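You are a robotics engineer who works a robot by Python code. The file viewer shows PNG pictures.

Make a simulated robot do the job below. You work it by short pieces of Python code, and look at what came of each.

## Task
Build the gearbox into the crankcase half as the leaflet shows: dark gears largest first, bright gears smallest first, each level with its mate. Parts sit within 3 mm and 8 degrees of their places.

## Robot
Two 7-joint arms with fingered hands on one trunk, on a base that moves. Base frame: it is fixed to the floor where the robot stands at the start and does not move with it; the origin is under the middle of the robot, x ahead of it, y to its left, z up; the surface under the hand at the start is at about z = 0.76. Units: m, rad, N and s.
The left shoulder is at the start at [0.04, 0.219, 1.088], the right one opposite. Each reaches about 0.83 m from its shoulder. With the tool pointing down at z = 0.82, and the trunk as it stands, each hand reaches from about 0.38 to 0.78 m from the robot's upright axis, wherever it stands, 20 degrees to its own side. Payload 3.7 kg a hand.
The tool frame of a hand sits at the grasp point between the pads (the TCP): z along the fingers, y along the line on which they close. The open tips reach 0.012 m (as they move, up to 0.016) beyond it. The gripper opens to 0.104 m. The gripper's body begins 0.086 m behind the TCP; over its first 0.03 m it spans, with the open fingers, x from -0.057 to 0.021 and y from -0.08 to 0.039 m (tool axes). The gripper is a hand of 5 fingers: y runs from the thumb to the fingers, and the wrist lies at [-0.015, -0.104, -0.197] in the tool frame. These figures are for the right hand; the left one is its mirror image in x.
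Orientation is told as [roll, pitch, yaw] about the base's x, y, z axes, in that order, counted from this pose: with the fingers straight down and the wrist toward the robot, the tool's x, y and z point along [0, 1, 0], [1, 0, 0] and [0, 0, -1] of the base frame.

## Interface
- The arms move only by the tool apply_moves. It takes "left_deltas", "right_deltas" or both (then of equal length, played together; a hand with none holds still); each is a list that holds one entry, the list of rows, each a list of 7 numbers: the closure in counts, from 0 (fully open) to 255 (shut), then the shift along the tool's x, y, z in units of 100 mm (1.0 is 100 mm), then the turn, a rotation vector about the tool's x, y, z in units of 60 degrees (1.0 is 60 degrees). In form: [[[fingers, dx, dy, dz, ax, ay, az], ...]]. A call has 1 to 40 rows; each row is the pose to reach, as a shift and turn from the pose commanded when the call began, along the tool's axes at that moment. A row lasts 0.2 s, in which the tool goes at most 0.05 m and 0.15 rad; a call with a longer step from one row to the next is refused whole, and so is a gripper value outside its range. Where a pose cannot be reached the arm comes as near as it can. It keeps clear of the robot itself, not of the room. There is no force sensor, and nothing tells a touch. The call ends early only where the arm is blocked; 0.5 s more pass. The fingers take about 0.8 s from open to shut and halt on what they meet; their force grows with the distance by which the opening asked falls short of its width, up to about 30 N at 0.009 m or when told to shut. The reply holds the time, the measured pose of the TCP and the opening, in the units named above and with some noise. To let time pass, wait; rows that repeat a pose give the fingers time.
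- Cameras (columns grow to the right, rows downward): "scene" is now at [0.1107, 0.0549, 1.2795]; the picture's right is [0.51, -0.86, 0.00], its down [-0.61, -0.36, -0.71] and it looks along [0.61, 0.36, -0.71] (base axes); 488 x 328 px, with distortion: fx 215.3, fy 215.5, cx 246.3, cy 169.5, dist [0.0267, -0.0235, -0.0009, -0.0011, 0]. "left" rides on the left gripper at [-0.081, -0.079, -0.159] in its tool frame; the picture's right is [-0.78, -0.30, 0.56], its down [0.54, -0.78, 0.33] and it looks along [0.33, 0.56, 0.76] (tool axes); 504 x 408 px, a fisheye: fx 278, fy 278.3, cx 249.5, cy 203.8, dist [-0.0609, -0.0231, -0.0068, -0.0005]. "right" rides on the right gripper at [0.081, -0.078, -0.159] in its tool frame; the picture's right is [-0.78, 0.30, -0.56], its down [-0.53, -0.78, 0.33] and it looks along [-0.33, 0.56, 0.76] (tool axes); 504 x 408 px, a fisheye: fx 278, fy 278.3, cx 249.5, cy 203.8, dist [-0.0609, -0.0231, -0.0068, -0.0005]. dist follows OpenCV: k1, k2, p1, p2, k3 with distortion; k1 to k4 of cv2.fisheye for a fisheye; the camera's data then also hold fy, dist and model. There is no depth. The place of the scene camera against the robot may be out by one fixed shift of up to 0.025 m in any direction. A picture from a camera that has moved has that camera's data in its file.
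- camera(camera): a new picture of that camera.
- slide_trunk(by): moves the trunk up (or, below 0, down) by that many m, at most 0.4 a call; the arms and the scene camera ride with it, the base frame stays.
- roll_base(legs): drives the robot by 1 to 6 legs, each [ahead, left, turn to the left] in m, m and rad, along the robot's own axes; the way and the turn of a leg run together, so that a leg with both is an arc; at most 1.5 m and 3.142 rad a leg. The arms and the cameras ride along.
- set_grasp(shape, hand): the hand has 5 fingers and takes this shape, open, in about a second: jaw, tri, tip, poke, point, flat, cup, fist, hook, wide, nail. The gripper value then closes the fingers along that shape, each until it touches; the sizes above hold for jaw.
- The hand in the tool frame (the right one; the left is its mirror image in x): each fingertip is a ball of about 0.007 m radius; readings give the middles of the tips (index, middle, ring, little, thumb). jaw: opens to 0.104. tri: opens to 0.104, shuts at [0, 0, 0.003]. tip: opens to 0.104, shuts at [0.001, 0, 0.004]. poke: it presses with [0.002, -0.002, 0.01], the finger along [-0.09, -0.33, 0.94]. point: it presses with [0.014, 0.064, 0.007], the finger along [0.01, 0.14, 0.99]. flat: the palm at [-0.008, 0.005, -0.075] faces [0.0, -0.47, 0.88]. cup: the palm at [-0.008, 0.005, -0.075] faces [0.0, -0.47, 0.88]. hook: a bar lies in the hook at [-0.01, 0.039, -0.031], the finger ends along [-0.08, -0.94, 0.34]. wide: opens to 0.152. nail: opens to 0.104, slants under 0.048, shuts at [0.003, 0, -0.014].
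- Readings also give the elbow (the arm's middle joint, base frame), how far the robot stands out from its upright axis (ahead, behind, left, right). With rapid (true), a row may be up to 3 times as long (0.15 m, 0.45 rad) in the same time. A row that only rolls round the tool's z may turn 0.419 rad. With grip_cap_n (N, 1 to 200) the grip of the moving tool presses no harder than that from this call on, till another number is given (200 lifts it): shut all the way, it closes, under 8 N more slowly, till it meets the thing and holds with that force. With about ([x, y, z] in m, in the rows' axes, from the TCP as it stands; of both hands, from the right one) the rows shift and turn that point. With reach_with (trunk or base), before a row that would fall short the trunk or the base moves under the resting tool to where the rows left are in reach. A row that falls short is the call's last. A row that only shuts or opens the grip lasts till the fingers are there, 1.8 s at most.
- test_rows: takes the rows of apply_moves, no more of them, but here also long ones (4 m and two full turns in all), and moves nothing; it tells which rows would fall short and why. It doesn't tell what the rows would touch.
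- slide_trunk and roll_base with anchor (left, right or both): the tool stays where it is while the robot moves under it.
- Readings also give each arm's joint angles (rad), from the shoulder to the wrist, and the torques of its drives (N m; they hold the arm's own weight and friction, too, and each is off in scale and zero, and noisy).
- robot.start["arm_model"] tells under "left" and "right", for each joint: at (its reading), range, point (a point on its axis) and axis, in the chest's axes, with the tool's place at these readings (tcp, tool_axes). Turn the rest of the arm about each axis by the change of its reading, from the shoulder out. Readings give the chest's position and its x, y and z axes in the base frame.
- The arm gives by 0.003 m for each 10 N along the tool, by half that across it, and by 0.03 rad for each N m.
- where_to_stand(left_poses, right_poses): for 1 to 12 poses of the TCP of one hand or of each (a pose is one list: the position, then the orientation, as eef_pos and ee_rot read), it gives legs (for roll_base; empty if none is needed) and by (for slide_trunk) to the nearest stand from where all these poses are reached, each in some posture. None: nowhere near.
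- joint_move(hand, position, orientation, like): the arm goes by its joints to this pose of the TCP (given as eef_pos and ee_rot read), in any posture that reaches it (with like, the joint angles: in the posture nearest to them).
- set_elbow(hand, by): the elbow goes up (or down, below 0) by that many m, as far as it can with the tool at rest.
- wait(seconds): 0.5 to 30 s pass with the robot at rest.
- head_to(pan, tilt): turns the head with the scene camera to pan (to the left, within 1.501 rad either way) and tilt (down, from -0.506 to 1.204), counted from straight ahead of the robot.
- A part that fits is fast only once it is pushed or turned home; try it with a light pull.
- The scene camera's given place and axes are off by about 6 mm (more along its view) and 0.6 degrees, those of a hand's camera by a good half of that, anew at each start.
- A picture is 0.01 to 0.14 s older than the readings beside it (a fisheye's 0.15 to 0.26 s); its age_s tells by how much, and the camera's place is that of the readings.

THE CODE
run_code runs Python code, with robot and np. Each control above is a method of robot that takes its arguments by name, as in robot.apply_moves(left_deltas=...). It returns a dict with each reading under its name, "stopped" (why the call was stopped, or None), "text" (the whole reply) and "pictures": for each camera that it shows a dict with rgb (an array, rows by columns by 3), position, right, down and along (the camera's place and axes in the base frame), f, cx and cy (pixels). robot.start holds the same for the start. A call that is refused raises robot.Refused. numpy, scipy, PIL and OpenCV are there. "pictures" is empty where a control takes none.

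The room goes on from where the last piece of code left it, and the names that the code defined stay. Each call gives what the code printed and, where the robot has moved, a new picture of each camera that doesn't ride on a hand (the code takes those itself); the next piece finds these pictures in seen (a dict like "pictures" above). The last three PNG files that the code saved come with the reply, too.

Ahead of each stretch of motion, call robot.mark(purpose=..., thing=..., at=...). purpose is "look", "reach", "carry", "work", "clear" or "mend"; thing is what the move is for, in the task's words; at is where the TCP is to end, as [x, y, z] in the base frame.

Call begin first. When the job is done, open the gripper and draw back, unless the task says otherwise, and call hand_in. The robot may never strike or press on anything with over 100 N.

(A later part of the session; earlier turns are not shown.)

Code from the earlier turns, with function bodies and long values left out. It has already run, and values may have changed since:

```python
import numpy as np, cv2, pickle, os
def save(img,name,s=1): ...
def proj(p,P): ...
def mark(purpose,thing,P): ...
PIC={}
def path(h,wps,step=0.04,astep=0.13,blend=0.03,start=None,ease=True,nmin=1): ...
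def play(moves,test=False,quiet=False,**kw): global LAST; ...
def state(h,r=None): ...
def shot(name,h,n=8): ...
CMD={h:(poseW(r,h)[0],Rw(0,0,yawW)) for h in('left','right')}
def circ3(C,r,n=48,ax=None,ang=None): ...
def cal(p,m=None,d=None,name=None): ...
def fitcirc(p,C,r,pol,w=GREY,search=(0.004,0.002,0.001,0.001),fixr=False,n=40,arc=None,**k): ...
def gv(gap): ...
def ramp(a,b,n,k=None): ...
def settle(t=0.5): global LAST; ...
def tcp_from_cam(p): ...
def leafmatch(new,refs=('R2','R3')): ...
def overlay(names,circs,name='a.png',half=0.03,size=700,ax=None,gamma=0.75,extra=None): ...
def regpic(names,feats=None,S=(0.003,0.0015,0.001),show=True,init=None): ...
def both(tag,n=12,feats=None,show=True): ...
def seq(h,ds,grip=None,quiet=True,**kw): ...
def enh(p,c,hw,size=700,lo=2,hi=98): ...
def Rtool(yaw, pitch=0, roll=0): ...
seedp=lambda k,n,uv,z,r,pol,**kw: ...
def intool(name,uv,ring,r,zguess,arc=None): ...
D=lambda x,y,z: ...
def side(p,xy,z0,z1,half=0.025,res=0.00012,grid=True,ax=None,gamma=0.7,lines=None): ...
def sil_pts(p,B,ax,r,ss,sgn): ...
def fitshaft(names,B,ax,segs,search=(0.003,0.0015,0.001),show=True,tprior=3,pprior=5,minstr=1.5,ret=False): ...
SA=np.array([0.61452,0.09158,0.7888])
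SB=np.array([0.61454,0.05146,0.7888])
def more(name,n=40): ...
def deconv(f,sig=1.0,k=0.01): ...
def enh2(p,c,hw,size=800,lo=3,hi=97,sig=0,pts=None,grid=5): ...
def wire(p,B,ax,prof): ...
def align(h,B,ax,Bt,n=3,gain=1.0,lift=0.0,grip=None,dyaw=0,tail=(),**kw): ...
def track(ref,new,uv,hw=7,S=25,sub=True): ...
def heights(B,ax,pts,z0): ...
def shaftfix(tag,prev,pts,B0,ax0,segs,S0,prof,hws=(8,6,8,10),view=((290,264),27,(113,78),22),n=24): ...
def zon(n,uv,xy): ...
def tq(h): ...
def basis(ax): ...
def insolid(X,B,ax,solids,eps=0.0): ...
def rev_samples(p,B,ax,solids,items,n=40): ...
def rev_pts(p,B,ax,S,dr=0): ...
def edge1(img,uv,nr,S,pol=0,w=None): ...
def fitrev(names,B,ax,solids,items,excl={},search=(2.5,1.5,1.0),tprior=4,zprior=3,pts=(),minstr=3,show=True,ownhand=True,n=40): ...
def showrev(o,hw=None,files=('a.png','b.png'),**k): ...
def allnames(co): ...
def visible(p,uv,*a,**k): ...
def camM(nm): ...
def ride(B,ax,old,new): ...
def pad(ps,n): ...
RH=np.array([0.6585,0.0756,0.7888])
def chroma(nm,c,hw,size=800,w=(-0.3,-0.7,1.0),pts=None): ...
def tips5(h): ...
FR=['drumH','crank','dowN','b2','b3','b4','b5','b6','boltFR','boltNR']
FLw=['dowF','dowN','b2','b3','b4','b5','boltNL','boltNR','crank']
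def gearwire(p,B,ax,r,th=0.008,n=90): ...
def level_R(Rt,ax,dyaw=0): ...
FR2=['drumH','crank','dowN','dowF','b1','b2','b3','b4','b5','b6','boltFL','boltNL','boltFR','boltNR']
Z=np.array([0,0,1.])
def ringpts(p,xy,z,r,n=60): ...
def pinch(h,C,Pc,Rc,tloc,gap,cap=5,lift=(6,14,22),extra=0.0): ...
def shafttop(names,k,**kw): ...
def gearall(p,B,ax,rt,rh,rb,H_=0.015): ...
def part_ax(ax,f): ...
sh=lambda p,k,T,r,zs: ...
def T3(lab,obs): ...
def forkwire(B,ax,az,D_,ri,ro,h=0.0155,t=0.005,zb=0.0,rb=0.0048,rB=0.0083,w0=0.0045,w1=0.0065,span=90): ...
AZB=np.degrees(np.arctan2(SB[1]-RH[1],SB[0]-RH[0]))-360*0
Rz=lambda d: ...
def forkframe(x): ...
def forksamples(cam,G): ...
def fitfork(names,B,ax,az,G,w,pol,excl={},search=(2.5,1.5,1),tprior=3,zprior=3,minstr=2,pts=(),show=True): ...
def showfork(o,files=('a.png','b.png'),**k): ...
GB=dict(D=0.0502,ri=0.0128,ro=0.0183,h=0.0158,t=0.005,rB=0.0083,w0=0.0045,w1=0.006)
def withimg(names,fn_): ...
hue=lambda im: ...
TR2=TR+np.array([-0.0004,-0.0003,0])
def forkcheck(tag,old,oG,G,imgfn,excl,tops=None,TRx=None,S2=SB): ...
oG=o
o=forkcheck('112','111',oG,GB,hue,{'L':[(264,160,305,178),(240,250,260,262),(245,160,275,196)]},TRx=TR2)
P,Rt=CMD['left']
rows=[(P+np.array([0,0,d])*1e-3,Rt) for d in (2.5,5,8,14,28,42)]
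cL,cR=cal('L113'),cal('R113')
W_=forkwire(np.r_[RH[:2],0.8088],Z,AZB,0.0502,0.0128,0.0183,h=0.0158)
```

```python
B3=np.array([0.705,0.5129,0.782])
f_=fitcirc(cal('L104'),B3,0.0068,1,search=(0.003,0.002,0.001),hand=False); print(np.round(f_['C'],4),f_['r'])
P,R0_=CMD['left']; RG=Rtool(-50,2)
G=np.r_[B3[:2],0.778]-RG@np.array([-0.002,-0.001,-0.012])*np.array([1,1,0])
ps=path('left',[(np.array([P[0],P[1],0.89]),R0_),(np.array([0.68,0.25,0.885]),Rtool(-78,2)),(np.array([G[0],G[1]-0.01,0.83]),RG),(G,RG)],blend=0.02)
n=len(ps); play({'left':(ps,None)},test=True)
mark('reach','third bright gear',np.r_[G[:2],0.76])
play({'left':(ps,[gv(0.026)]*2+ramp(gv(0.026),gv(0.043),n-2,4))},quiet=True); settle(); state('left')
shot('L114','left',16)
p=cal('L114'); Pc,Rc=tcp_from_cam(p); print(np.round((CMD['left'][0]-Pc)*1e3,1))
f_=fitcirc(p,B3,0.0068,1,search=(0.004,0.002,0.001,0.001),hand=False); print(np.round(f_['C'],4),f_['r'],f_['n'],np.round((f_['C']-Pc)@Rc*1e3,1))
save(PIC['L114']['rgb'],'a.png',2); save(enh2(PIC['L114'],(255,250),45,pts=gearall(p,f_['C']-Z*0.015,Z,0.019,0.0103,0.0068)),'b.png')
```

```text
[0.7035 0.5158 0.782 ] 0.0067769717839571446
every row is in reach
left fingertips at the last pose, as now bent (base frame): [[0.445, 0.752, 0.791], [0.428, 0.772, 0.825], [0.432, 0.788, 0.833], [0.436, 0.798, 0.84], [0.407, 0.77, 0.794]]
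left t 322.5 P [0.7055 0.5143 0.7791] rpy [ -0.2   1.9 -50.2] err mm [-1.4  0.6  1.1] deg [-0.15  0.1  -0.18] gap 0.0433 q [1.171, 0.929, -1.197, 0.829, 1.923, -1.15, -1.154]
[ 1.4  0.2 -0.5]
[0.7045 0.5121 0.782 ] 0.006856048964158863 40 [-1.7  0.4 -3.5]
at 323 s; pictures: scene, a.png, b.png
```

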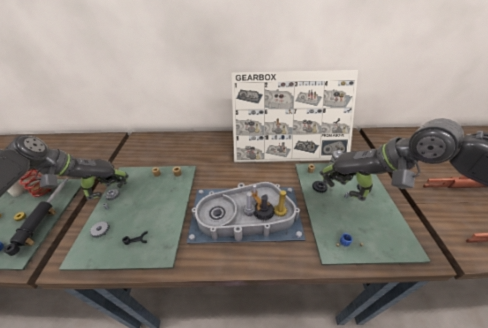

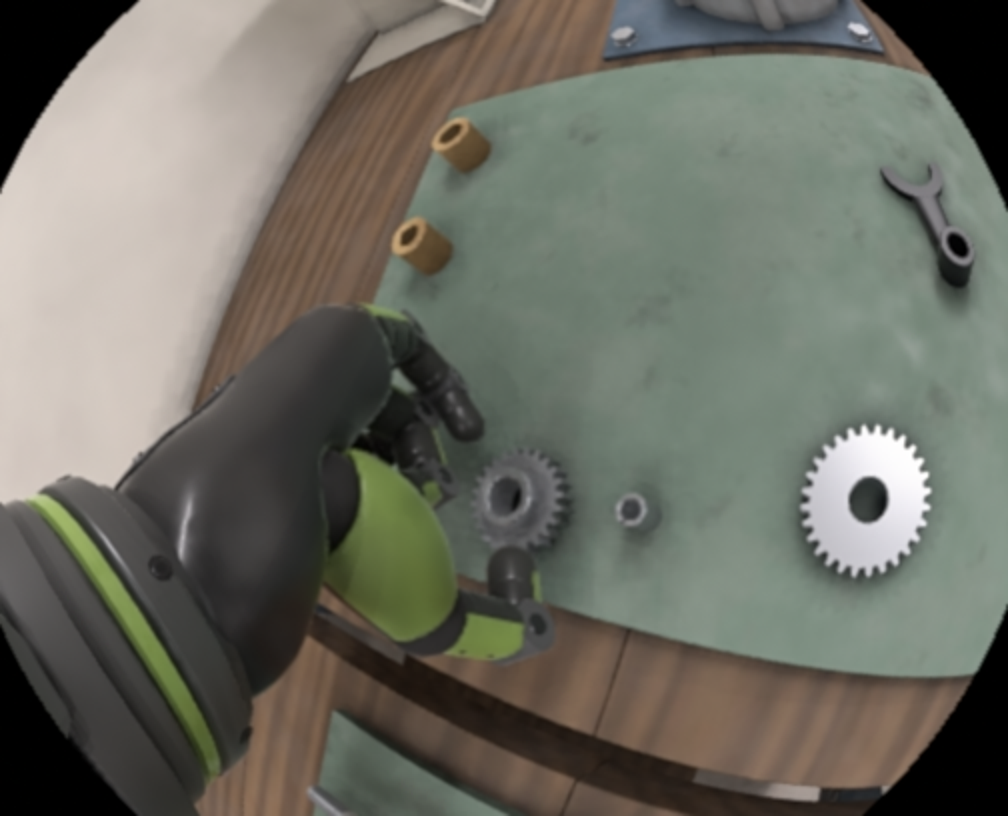

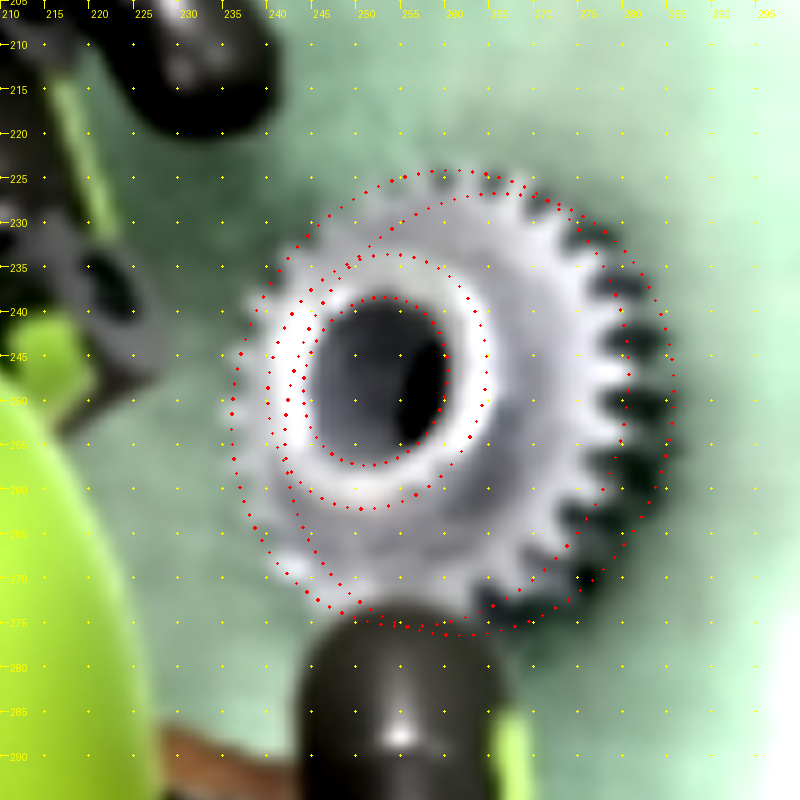

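```python
pinch('left',f_['C'],Pc,Rc,(-2.0,-0.5,-22.6),0.043,cap=5)
mark('carry','third bright gear',(SA[0],SA[1],0.84))
seq('left',[[0,0,6],[0,0,14],[0,0,22]])
shot('L115','left',16); print(tips5('left'))
p=cal('L115'); Pc,Rc=tcp_from_cam(p)
B3S=[(0,0.008,0.0175,0.0068),(0.008,0.015,0.0103,0.0068)]
B3I=[('c',0.015,0.0068,dict(inner=1,pol=1)),('c',0,0.0068,dict(inner=1))]
o=fitrev(['L115'],Pc+Rc@np.array([-0.002,-0.0005,-0.007]),[0,0,1],B3S,B3I,search=(3,2,1),tprior=2,zprior=0.7)
print(np.round((o['B']-Pc)@Rc*1e3,1))
save(enh2(PIC['L115'],(245,245),42,pts=gearall(p,o['B'],o['ax'],0.019,0.0103,0.0068)),'b.png')
```

```text
left t 324.9 P [0.7066 0.513  0.7611] rpy [ -0.1   1.8 -50.4] err mm [-0.6 -0.7  2.2] deg [-0.25 -0.06 -0.35] gap 0.0305 q [1.14, 0.901, -1.183, 0.782, 1.932, -1.133, -1.196]
{'left_joint torques': [12.0, 5.2, 3.5, 0.4, 0.1, 0.0, -0.2]}
left t 326.4 P [0.7057 0.513  0.7808] rpy [ -0.2   2.  -50.2] err mm [-1.5 -0.7 -0.1] deg [-0.14  0.18 -0.23] gap 0.0292 q [1.166, 0.929, -1.182, 0.834, 1.909, -1.155, -1.147]
[[ -1.6  21.9 -13.9]
 [  9.3  -3.5 -56.1]
 [ 25.   -5.6 -64. ]
 [ 37.5  -7.3 -68.9]
 [ -0.9 -23.8 -15.3]]
B [0.70392 0.51199 0.78657] tilt deg [-1.92 -0.07] sd mm [0.57 0.27 0.69] [0.84 1.02] {'L115': (44, 48)} dr [-0.1, -0.0]
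[-3.2 -0.8 -7. ]
at 326 s; pictures: scene, b.png
```

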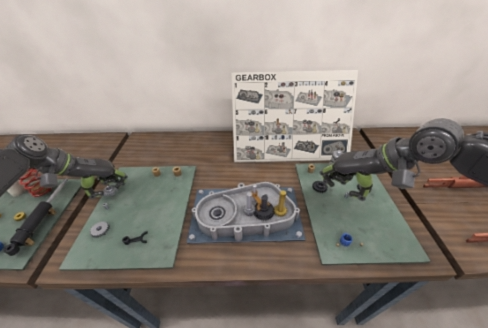

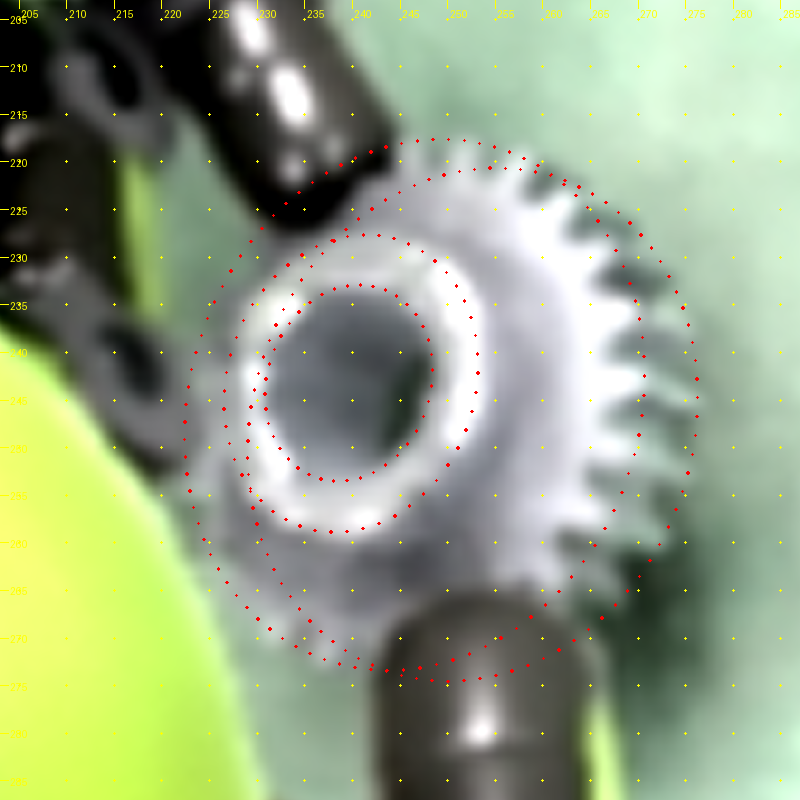

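```python
TI,o_=shafttop(['L113','R113'],'in')
oG=o; bt=(o['B']-Pc)@Rc; P,R0_=CMD['left']; Rt=level_R(R0_,part_ax(o['ax'],0.4))
H=TI+np.array([0,0,0.006])-Rt@bt
ps=path('left',[(P+np.array([-0.004,-0.015,0.06]),Rt),(np.array([0.645,0.25,0.893]),Rt),(np.array([H[0],H[1],0.893]),Rt),(H,Rt)],blend=0.018,step=0.035)
play({'left':(ps,None)},quiet=True); settle(); state('left')
def gearcheck(tag,old,h,oG,S_,I_,Tt,rt,rh,rb,H_=0.015,excl={},tprior=3,zprior=1.5,search=(2,1.2,1),hi=97):
    shot('L'+tag,'left',24); shot('R'+tag,'right',24); c=h[0].upper()
    regpic(['L'+tag],feats=FR2 if h=='left' else FLw,show=False); regpic(['R'+tag],feats=FR2 if h=='right' else FR,show=False)
    Bp,axp=ride(oG['B'],oG['ax'],c+old,c+tag); print('ride',np.round((Bp-Tt)*1e3,2),np.round(np.degrees(axp[:2]),2))
    o=fitrev(['L'+tag,'R'+tag],Bp,axp,S_,I_,search=search,tprior=tprior,zprior=zprior,excl=excl,n=60); print('fit',np.round((o['B']-Tt)*1e3,2))
    for nm,fn_ in (('L'+tag,'a.png'),('R'+tag,'b.png')):
        p=cal(nm); g=gearall(p,o['B'],o['ax'],rt,rh,rb,H_); c_=np.round((g.min(0)+g.max(0))/2)
        s_=np.vstack([proj(p,circ3(np.r_[Tt[:2],z],rb-0.0003,30)) for z in (Tt[2],Tt[2]-0.025)])
        save(enh2(PIC[nm],tuple(c_),int((g.max(0)-g.min(0)).max()/2+14),pts=np.vstack([g,s_]),hi=hi),fn_)
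    return o
B3I=[('c',0.015,0.0068,dict(inner=1,pol=1)),('c',0,0.0068,dict(inner=1,pics='L')),('c',0.015,0.0103,dict())]
o=gearcheck('116','115','left',oG,B3S,B3I,TI,0.019,0.0103,0.0068,search=(3,1.5,1))
```

```text
B [0.61469 0.09168 0.78856] tilt deg [-0.28 -0.08] sd mm [0.25 0.56 0.17] [0.22 0.47] {'L113': (55, 72), 'R113': (64, 70)} dr [0.4, -0.2, 0.1, -0.1]
in [0.6143 0.0916 0.869 ] [-0.23 -0.  ]
left t 331.2 P [0.6168 0.0921 0.8686] rpy [ -0.6   2.5 -50.4] err mm [-0.2 -1.1  0.7] deg [ 0.02  0.05 -0.39] gap 0.0291 q [1.405, 0.545, -1.431, 1.791, 1.222, -1.087, 0.412]
ride [ 1.47 -0.37  5.59] [-1.41 -0.18]
B [0.61627 0.09143 0.87354] tilt deg [-0.48 -0.59] sd mm [0.18 0.13 0.09] [0.69 0.51] {'L116': (60, 63), 'R116': (76, 88)} dr [-0.0, 0.4, -0.0, -0.0, 0.0, -0.2]
fit [ 1.98 -0.15  4.58]
at 331 s; pictures: scene, a.png, b.png
```

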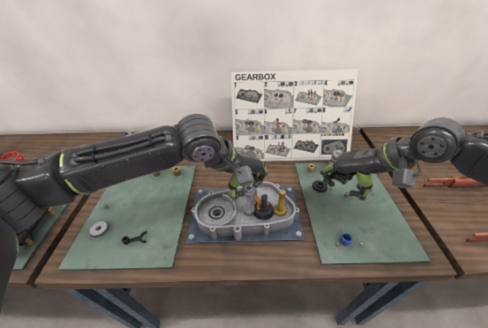

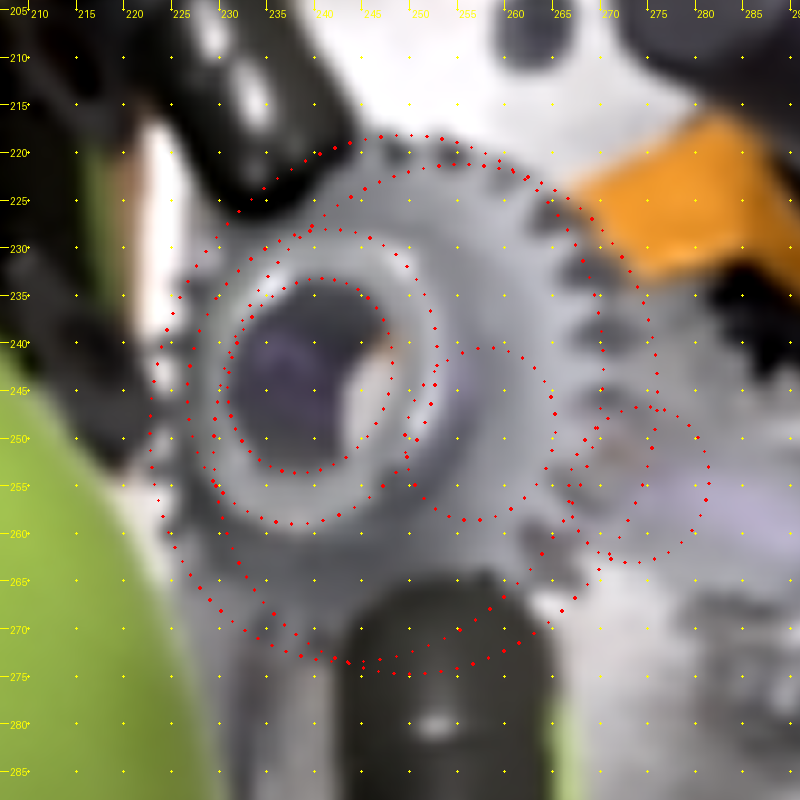

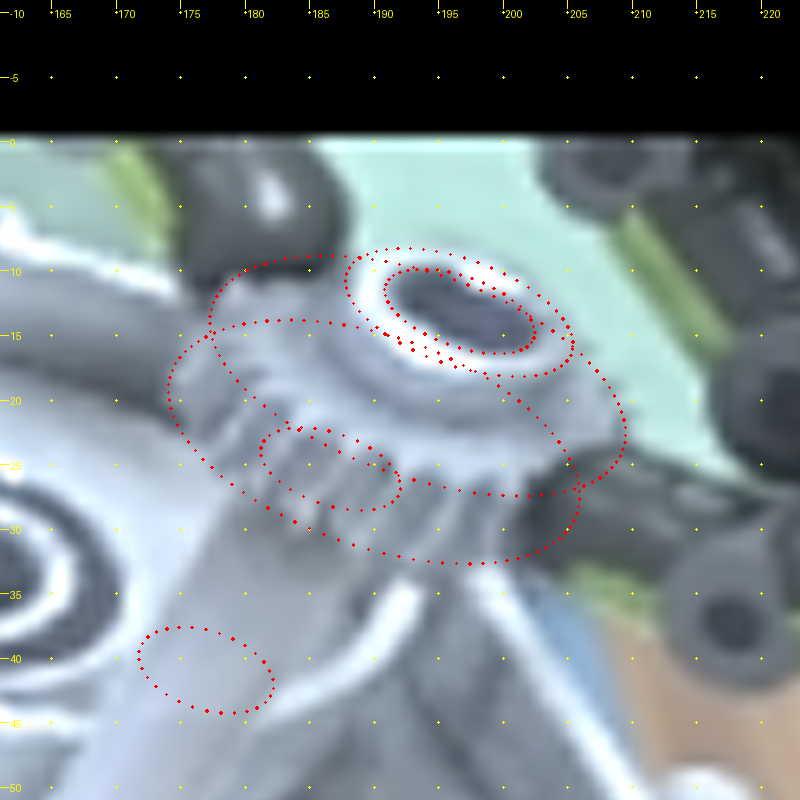

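```python
def thread(h,o,Tt,tag0,tags,S_,I_,geo,excl={},depth=5.0,tol=0.0009,f=0.5,**kw):
    """one checked step to just above the top; if centred, go on"""
    align(h,o['B'],part_ax(o['ax'],f),Tt+np.array([0,0,0.002]),n=2)
    o=gearcheck(tags[0],tag0,h,o,S_,I_,Tt,*geo,excl=excl,tprior=1.5,zprior=1,**kw)
    d=(o['B']-Tt)*1e3
    if np.hypot(d[0],d[1])<tol*1e3:
        c=-0.8*d[:2]; tot=d[2]+depth
        print(tq(h)); seq(h,[[c[0],c[1],-tot*k] for k in (0.2,0.5,0.8,1.0)]); print(tq(h))
        o=gearcheck(tags[1],tags[0],h,o,S_,I_[:1]+I_[2:],Tt,*geo,excl=excl,tprior=1.5,zprior=2,**kw); o['tag']=tags[1]
    else: o['tag']=tags[0]; print('not yet')
    return o
o=thread('left',o,TI,'116',('117','118'),B3S,B3I,(0.019,0.0103,0.0068))
```

```text
left t 332.4 P [0.6159 0.0936 0.8647] rpy [ -0.6   2.5 -50.4] err mm [ 0.8  0.3 -0.7] deg [ 0.32 -0.19 -0.39] gap 0.0291 q [1.398, 0.552, -1.433, 1.803, 1.213, -1.086, 0.419]
ride [-0.67  1.19  1.49] [-0.43 -0.62]
B [0.61379 0.09273 0.87049] tilt deg [-1.9  -0.62] sd mm [0.16 0.13 0.09] [0.6 0.5] {'L117': (72, 76), 'R117': (71, 85)} dr [0.0, 0.4, 0.0, -0.1, 0.0, 0.2]
fit [-0.5   1.16  1.53]
not yet
at 332 s; pictures: scene, a.png, b.png
```

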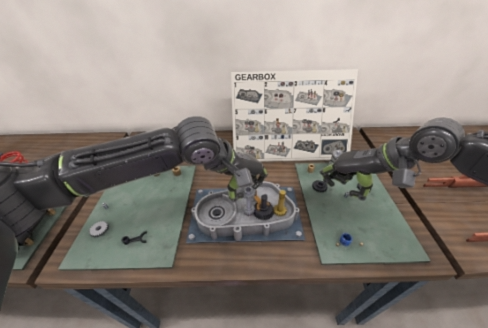

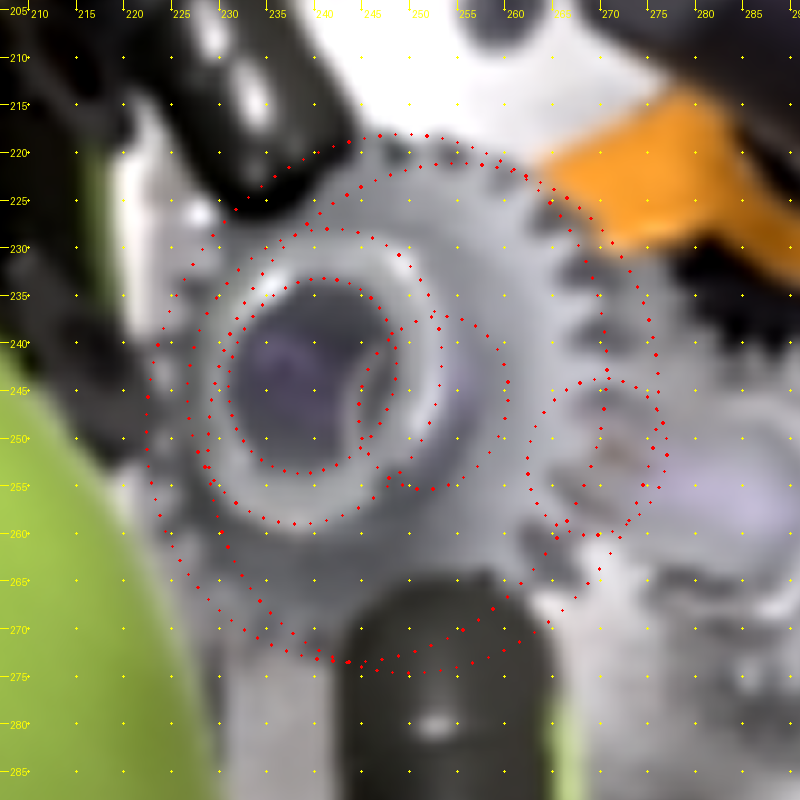

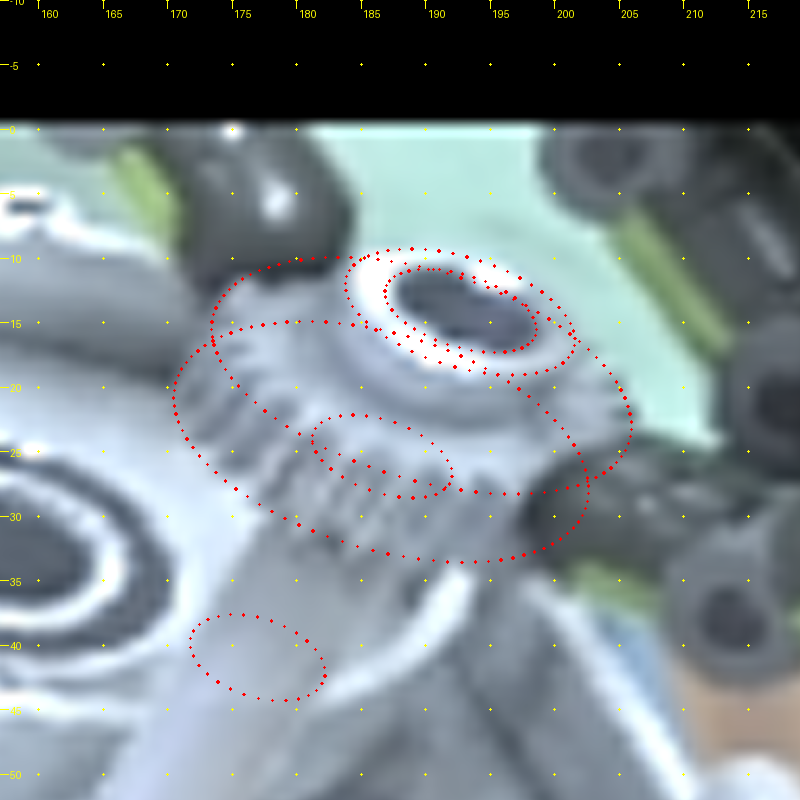

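```python
print(tq('left')); seq('left',[[0.4,-1.0,-0.3],[0.4,-1.0,-2],[0.4,-1.0,-4.5],[0.4,-1.0,-6.5]]); print(tq('left'))
o=gearcheck('118','117','left',o,B3S,B3I[:1]+B3I[2:],TI,0.019,0.0103,0.0068,tprior=2,zprior=2)
```

```text
{'left_joint torques': [14.2, 0.2, 7.0, 1.0, -0.1, 0.8, -0.1]}
left t 334.0 P [0.6158 0.0922 0.8587] rpy [ -0.6   2.5 -50.4] err mm [ 0.3 -0.1 -0.2] deg [ 0.32 -0.19 -0.39] gap 0.0289 q [1.388, 0.546, -1.438, 1.794, 1.201, -1.075, 0.417]
{'left_joint torques': [14.6, 0.9, 7.1, 1.1, -0.1, 0.8, -0.1]}
ride [ 0.43 -0.42 -4.71] [-1.98 -0.65]
B [0.61419 0.0914  0.8641 ] tilt deg [ 0.37 -1.44] sd mm [0.22 0.21 0.1 ] [0.81 0.78] {'L118': (57, 60), 'R118': (73, 87)} dr [0.0, 0.0, -0.2, -0.1]
fit [-0.1  -0.18 -4.86]
at 334 s; pictures: scene, a.png, b.png
```

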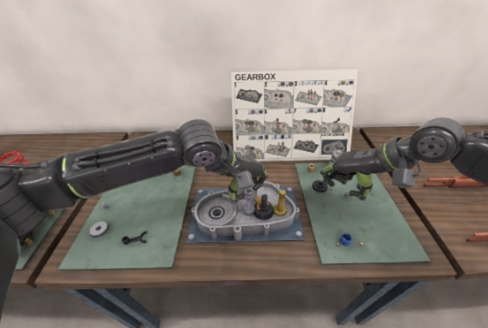

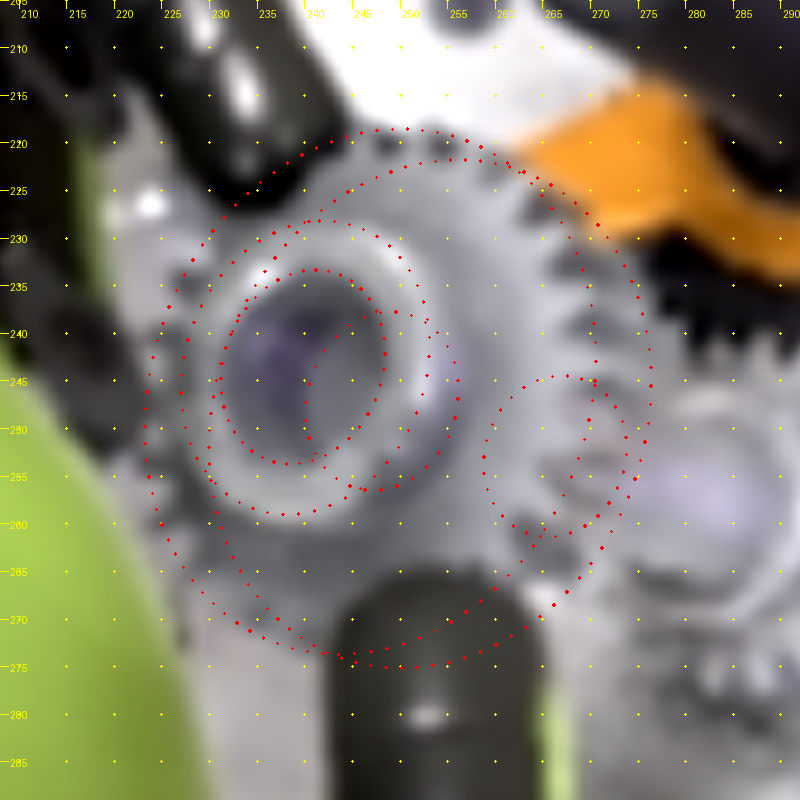

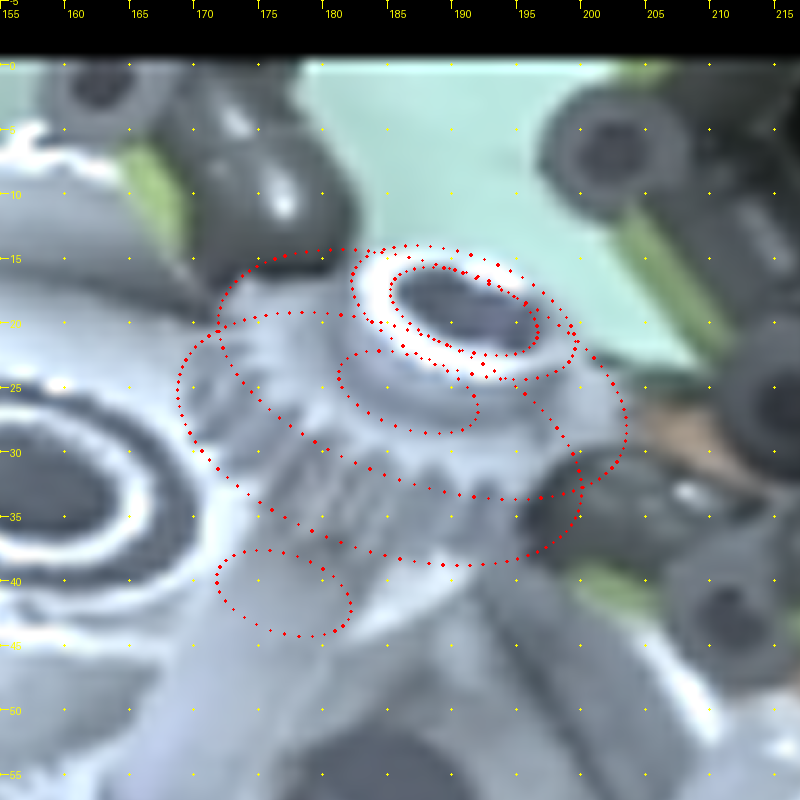

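```python
P,Rt=CMD['left']
rows=[(P+np.array(d)*1e-3,Rt) for d in ([0.1,0.1,-4],[0.2,0.1,-10],[0.2,0.1,-15],[0.2,0.1,-17],[0.2,0.1,-17])]
play({'left':(rows,[255]*4+[gv(0.045)])},quiet=True); settle(); state('left')
shot('L119','left',16); shot('R119','right',16)
regpic(['L119'],feats=FR2,show=False); regpic(['R119'],feats=FR,show=False)
cR,cL=cal('R119'),cal('L119')
Bx=np.r_[SA[:2],0.8138]
save(np.hstack([enh2(PIC['L119'],(265,250),45,size=700,pts=gearall(cL,Bx,Z,0.019,0.0103,0.0068)),enh2(PIC['R119'],(175,52),32,size=700,pts=gearall(cR,Bx,Z,0.019,0.0103,0.0068))]),'a.png')
X=T3('D3',[('L78',(286.5,122)),('R69',(96.3,131.5))])
```

```text
left t 336.6 P [0.6157 0.0943 0.8405] rpy [ -0.9   2.7 -50.3] err mm [ 0.1  1.9 -1.4] deg [ 0.26  0.14 -0.26] gap 0.0445 q [1.354, 0.546, -1.45, 1.784, 1.18, -1.052, 0.412]
D3 [ 0.721  -0.1364  0.7813] [[-0.8, 0.0], [-0.7, 0.7]]
at 337 s; pictures: scene, a.png
```

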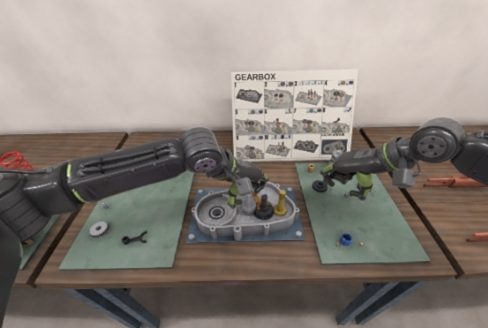

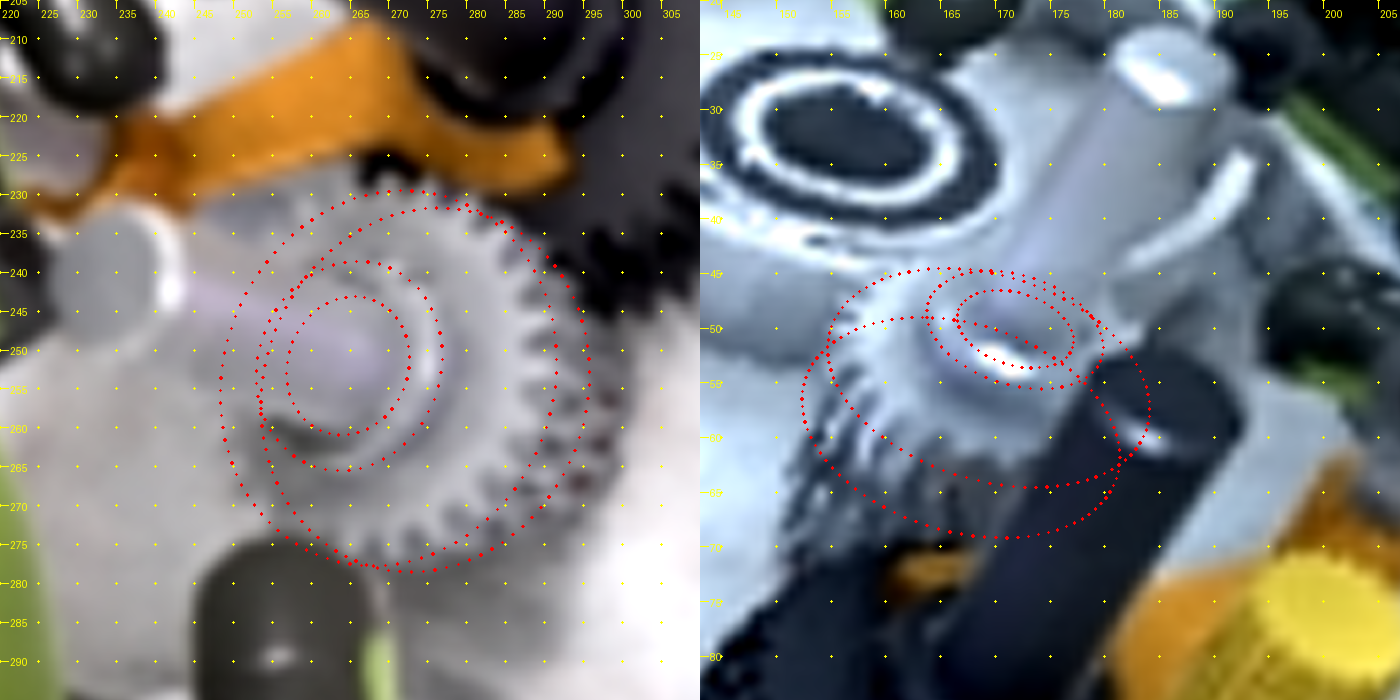

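```python
D3=np.array([0.721,-0.1362,0.782])
P,Rt=CMD['left']; WL=np.array([0.615,0.265,0.885])
pl=path('left',[(np.array([P[0],P[1],0.895]),Rt),(WL,Rtool(-55))],blend=0.02)
RG=Rtool(38,2); G=np.r_[D3[:2],0.779]-RG@np.array([0.002,-0.001,-0.012])*np.array([1,1,0])+np.array([0,0.0015,0])
pr=path('right',[(np.array([G[0]-0.004,G[1],0.82]),RG),(G,RG)],blend=0.025,nmin=len(pl)); n=max(len(pl),len(pr))
mark('reach','third dark gear',np.r_[G[:2],0.76])
play({'left':(pad(pl,n),gv(0.045)),'right':(pad(pr,n),ramp(gv(0.036),gv(0.0475),n,2))},quiet=True); settle(); state('left'); state('right')
shot('R120','right',16); shot('L120','left',16); regpic(['R120'],feats=FR,show=False); regpic(['L120'],feats=FLw,show=False)
p=cal('R120'); Pc,Rc=tcp_from_cam(p); print(np.round((CMD['right'][0]-Pc)*1e3,1))
f_=fitcirc(p,D3,0.0086,1,search=(0.004,0.002,0.001,0.001),hand=False); print(np.round(f_['C'],4),f_['r'],f_['n'],np.round((f_['C']-Pc)@Rc*1e3,1))
print(tips5('right'))
save(PIC['R120']['rgb'],'a.png',2); save(enh2(PIC['R120'],(243,250),50,pts=gearall(p,f_['C']-Z*0.015,Z,0.023,0.012,0.0085)),'b.png')
```

```text
left t 340.0 P [0.6137 0.2656 0.8868] rpy [  0.2   0.  -54.9] err mm [-1.3  0.6  1.8] deg [ 0.1  -0.14  0.12] gap 0.0445 q [1.332, 1.028, -1.307, 1.88, 1.55, -1.021, -0.138]
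right t 340.0 P [ 0.723  -0.1368  0.7786] rpy [-0.1  2.  38.1] err mm [ 0.3 -0.9 -0.4] deg [-0.05 -0.03  0.06] gap 0.0457 q [1.269, 0.78, -1.459, 1.346, 1.466, -0.817, -0.145]
[-0.8  2.2 -0.9]
[ 0.7209 -0.1352  0.782 ] 0.00849546794437769 40 [ 3.9 -0.4 -2.1]
[[  0.1  30.2 -13.1]
 [ -9.3  -4.5 -47.9]
 [-25.4  -7.7 -54.8]
 [-37.9  -8.2 -60.8]
 [ -0.2 -31.6 -13.9]]
at 340 s; pictures: scene, a.png, b.png
```

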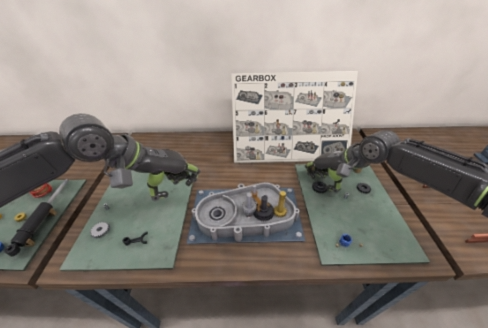

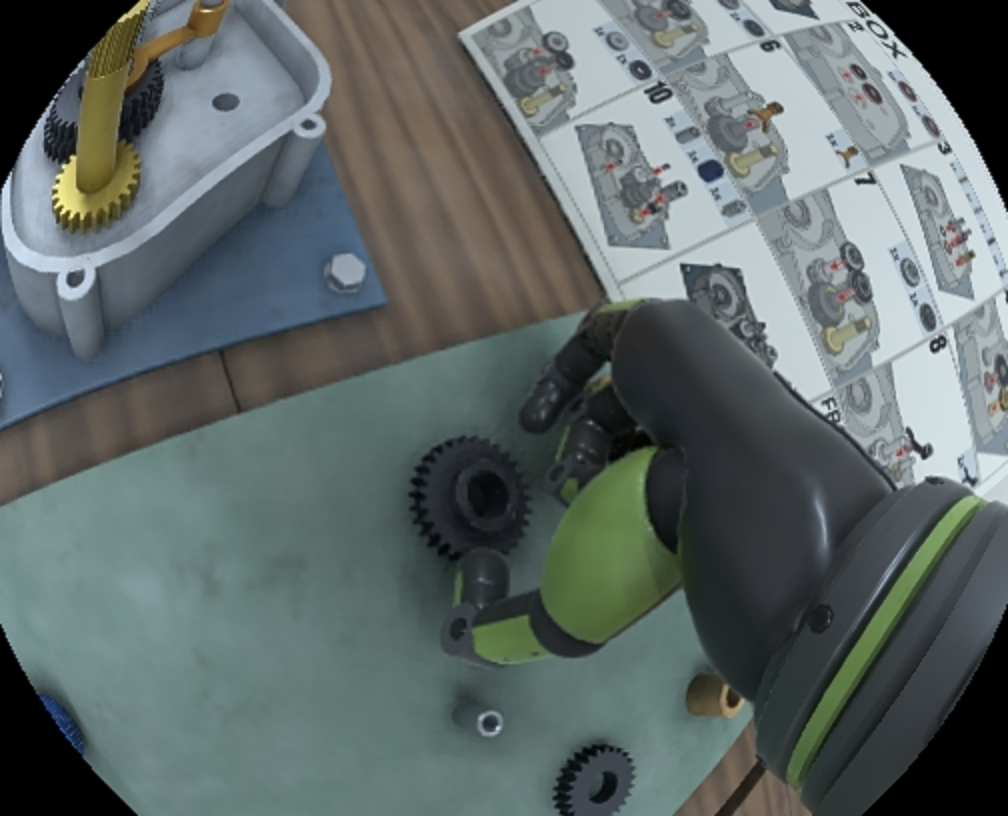

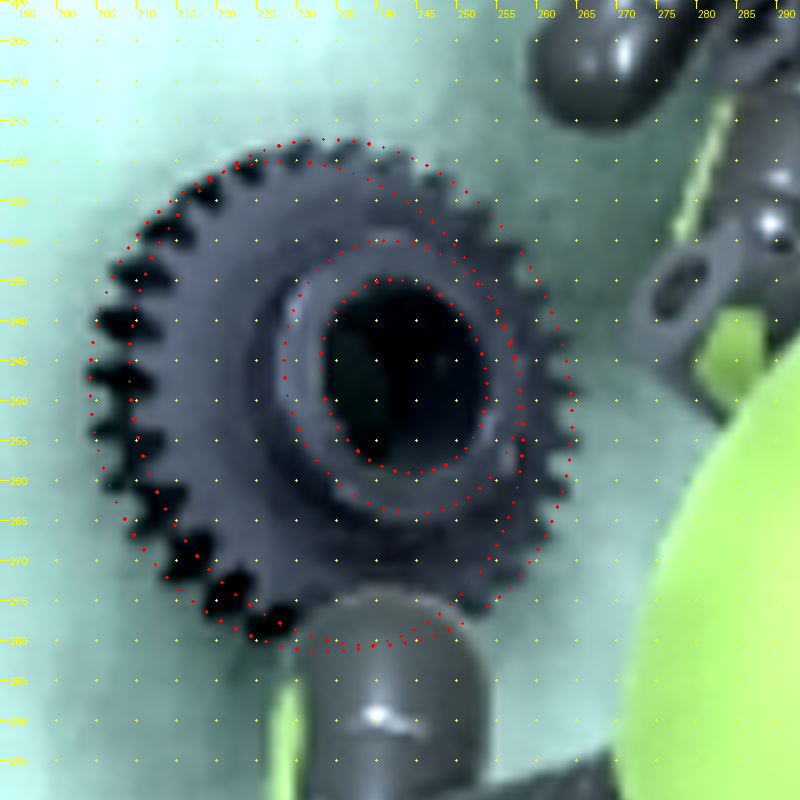

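```python
pinch('right',f_['C'],Pc,Rc,(1.0,-0.7,-22.8),0.0475,cap=5)
mark('carry','third dark gear',(SB[0],SB[1],0.835))
seq('right',[[0,0,5],[0,0,12],[0,0,20]])
shot('R121','right',16); print(tips5('right')); regpic(['R121'],feats=FR,show=False)
p=cal('R121'); Pc,Rc=tcp_from_cam(p)
D3S=[(0,0.008,0.0215,0.0085),(0.008,0.015,0.012,0.0085)]
D3I=[('c',0.015,0.0084,dict(inner=1,pol=1)),('c',0,0.0085,dict(inner=1,pol=-1,pics='R')),('c',0.008,0.0222,dict(free=1,pol=1)),('c',0,0.0222,dict(free=1,pol=1))]
EXR3={'R':[(228,262,262,300),(248,195,290,228),(272,200,300,300)]}
o=fitrev(['R121'],Pc+Rc@np.array([0.001,-0.0007,-0.007]),[0,0,1],D3S,D3I,search=(3,2,1),tprior=3,zprior=0.7,excl=EXR3)
print(np.round((o['B']-Pc)@Rc*1e3,1))
save(enh2(PIC['R121'],(252,243),46,pts=gearall(p,o['B'],o['ax'],0.023,0.012,0.0085),hi=90),'b.png')
```

```text
right t 342.2 P [ 0.7215 -0.1344  0.7605] rpy [-0.2  1.6 38.2] err mm [ 0.9 -0.5  2.2] deg [ 0.11 -0.42  0.17] gap 0.0389 q [1.232, 0.766, -1.461, 1.328, 1.45, -0.777, -0.15]
{'right_joint torques': [14.0, 2.9, 4.9, 1.2, -0.1, -0.1, -0.2]}
right t 343.7 P [ 0.7205 -0.1348  0.7778] rpy [-0.1  2.  38.1] err mm [-0.1 -1.  -0.5] deg [-0.05 -0.03  0.06] gap 0.0377 q [1.29, 0.785, -1.492, 1.363, 1.47, -0.803, -0.124]
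[[  0.2  25.6 -13.6]
 [ -9.9  -2.2 -56.6]
 [-25.6  -6.7 -62.5]
 [-37.7  -6.3 -68.5]
 [  0.1 -27.2 -14.7]]
B [ 0.72006 -0.13384  0.78524] tilt deg [1.7  1.07] sd mm [0.57 0.17 0.68] [0.91 0.65] {'R121': (34, 45)} dr [0.1, -0.1, 0.8, 0.3]
[ 2.1  0.3 -7.1]
at 344 s; pictures: scene, b.png
```

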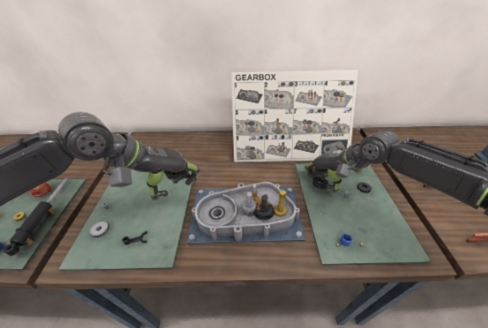

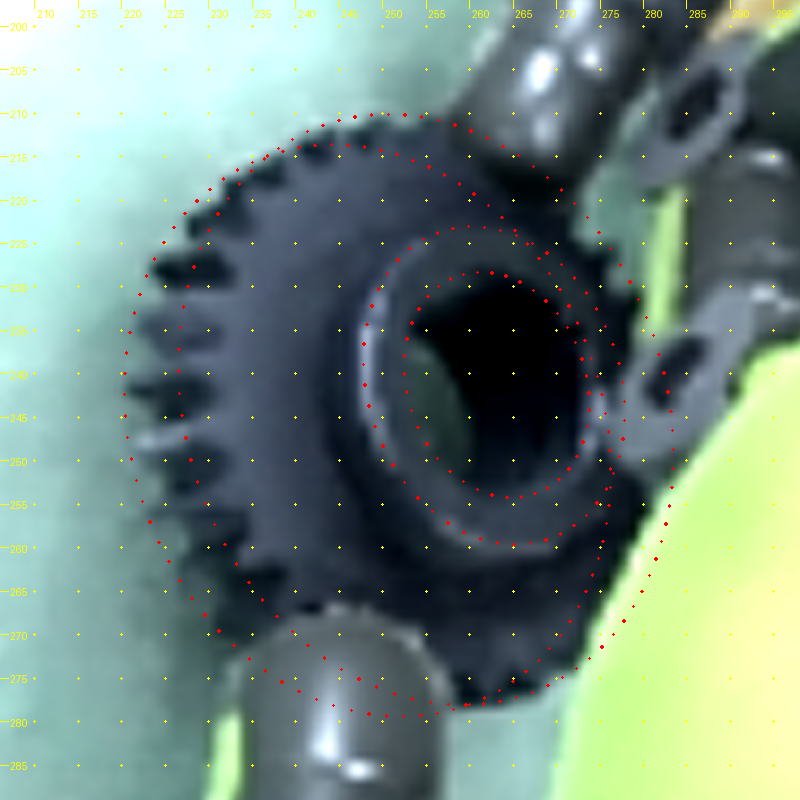

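```python
TO,o_=shafttop(['L120','R119'],'out',s0=0.04)
oG=o; bt=(o['B']-Pc)@Rc; P,R0_=CMD['right']; Rt=level_R(R0_,part_ax(o['ax'],0.6),-30)
H=TO+np.array([0,0,0.007])-Rt@bt+np.array([-0.0005,0.0012,0])
ps=path('right',[(P+np.array([-0.008,0.012,0.06]),level_R(R0_,Z,-5)),(np.array([0.665,-0.03,0.888]),level_R(R0_,Z,-20)),(np.array([H[0],H[1],0.888]),Rt),(H,Rt)],blend=0.014,step=0.03)
print(np.round([p_[0] for p_ in ps],3))
play({'right':(ps,None)},quiet=True); settle(); state('right')
EX3={'R':EXR3['R']+[(205,225,228,280)],'L':[(260,40,280,75),(296,30,320,55),(297,70,312,90)]}
o=gearcheck('122','121','right',oG,D3S,D3I,TO,0.023,0.012,0.0085,excl=EX3,search=(3,1.5,1),hi=85)
```

```text
B [0.61517 0.05176 0.78879] tilt deg [-0.64 -0.44] sd mm [0.42 0.67 0.14] [0.43 0.68] {'L120': (50, 57), 'R119': (55, 57)} dr [-0.3, 0.2, -0.2, 0.2]
out [0.6144 0.0513 0.8547] [-0.1  -0.21]
[[ 0.719 -0.131  0.791]
 [ 0.715 -0.126  0.818]
 [ 0.71  -0.116  0.84 ]
 [ 0.699 -0.095  0.853]
 [ 0.688 -0.074  0.864]
 [ 0.676 -0.052  0.876]
 [ 0.665 -0.03   0.886]
 [ 0.651 -0.008  0.888]
 [ 0.636  0.015  0.888]
 [ 0.622  0.038  0.888]
 [ 0.614  0.05   0.876]
 [ 0.614  0.05   0.861]
 [ 0.614  0.05   0.855]]
right t 347.9 P [0.6145 0.0492 0.8533] rpy [-0.4  1.1  8.1] err mm [ 0.7 -1.1 -1.3] deg [-0.32  0.3   0.1 ] gap 0.0375 q [1.477, 0.482, -1.585, 1.937, 0.857, -1.403, 1.368]
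ride [-0.25  0.13  6.67] [1.02 0.26]
B [0.61329 0.05218 0.86253] tilt deg [ 2.4  -3.47] sd mm [0.3  0.24 0.32] [0.63 0.55] {'L122': (36, 54), 'R122': (40, 57)} dr [0.5, -0.0, -1.1, 0.9, -0.4, -0.4, 0.6, 0.7]
fit [-1.15  0.93  7.84]
at 348 s; pictures: scene, a.png, b.png
```

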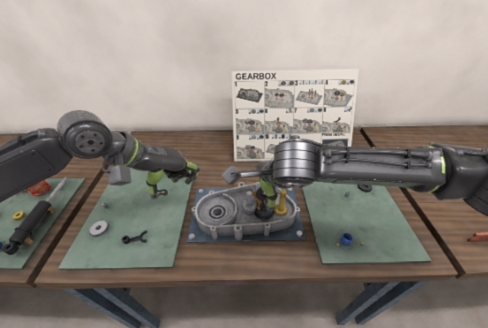

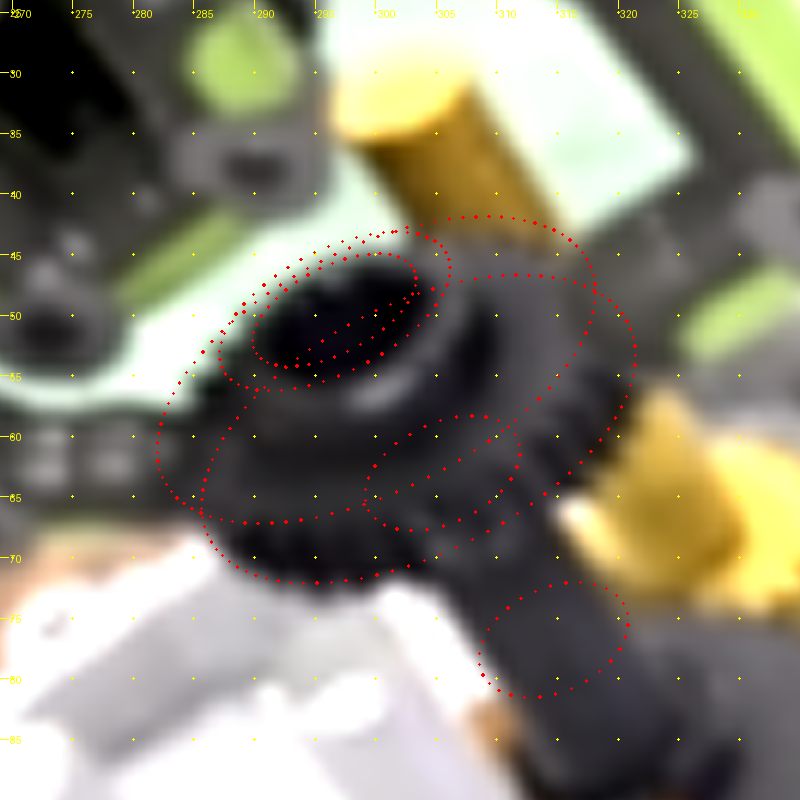

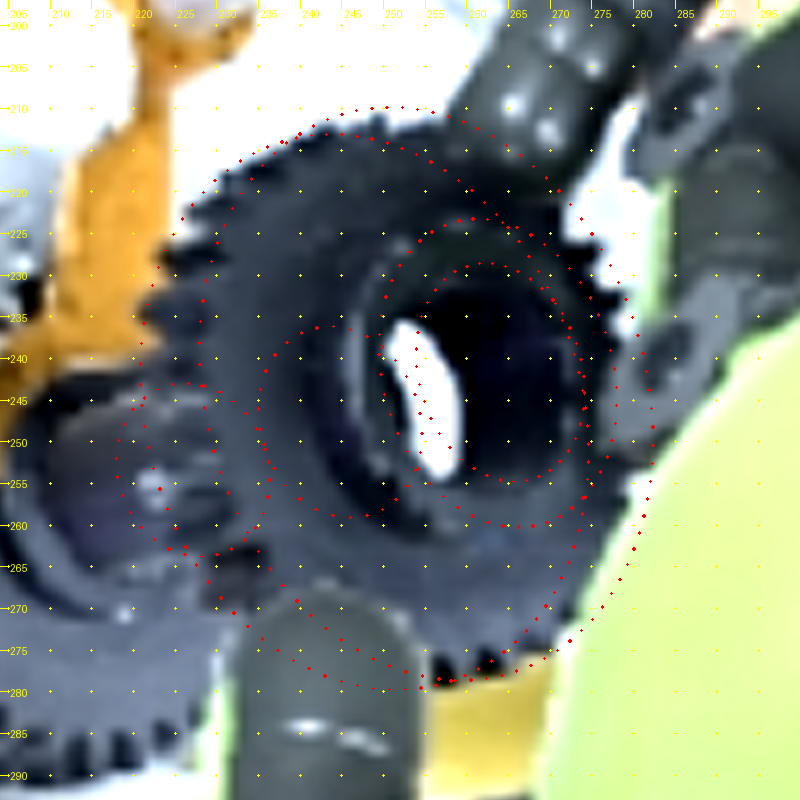

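```python
T_=T3('bore',[('L122',(297.4,51)),('R122',(260.8,242.3))])
EX3={'R':[(228,264,256,300),(255,195,290,222),(274,236,300,300),(205,236,230,280),(248,234,256,255)],'L':[(270,56,288,70),(303,30,325,55),(303,66,318,90)]}
D3I=[('c',0.015,0.0084,dict(inner=1,pol=1)),('c',0,0.0085,dict(inner=1,pol=-1,pics='R')),('c',0.008,0.0222,dict(free=1,pol=1)),('c',0,0.0222,dict(free=1,pol=1))]
def overl(o,tag,Tt,rt,rh,rb,H_=0.015,hi=85):
    for nm,fn_ in (('L'+tag,'a.png'),('R'+tag,'b.png')):
        p=cal(nm); g=gearall(p,o['B'],o['ax'],rt,rh,rb,H_); c_=np.round((g.min(0)+g.max(0))/2)
        s_=np.vstack([proj(p,circ3(np.r_[Tt[:2],z],rb-0.0005,30)) for z in (Tt[2],Tt[2]-0.025)])
        save(enh2(PIC[nm],tuple(c_),int((g.max(0)-g.min(0)).max()/2+8),pts=np.vstack([g,s_]),hi=hi),fn_)
o=fitrev(['L122','R122'],T_-Z*0.015,[0,0,1],D3S,D3I,search=(1.5,1,1),tprior=3,zprior=1.5,excl=EX3,n=72,minstr=1.5); print(np.round((o['B']-TO)*1e3,2))
overl(o,'122',TO,0.023,0.012,0.0085)
```

```text
bore [0.6133 0.0524 0.8757] [[0.3, 0.0], [0.3, -0.4]]
B [0.6125  0.05307 0.86306] tilt deg [-0.48  1.62] sd mm [0.19 0.17 0.2 ] [0.6  0.56] {'L122': (55, 79), 'R122': (53, 78)} dr [0.7, 0.0, -2.1, 0.7, -0.2, -0.2, -0.1, -0.0]
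[-1.94  1.82  8.38]
at 348 s; pictures: a.png, b.png
```

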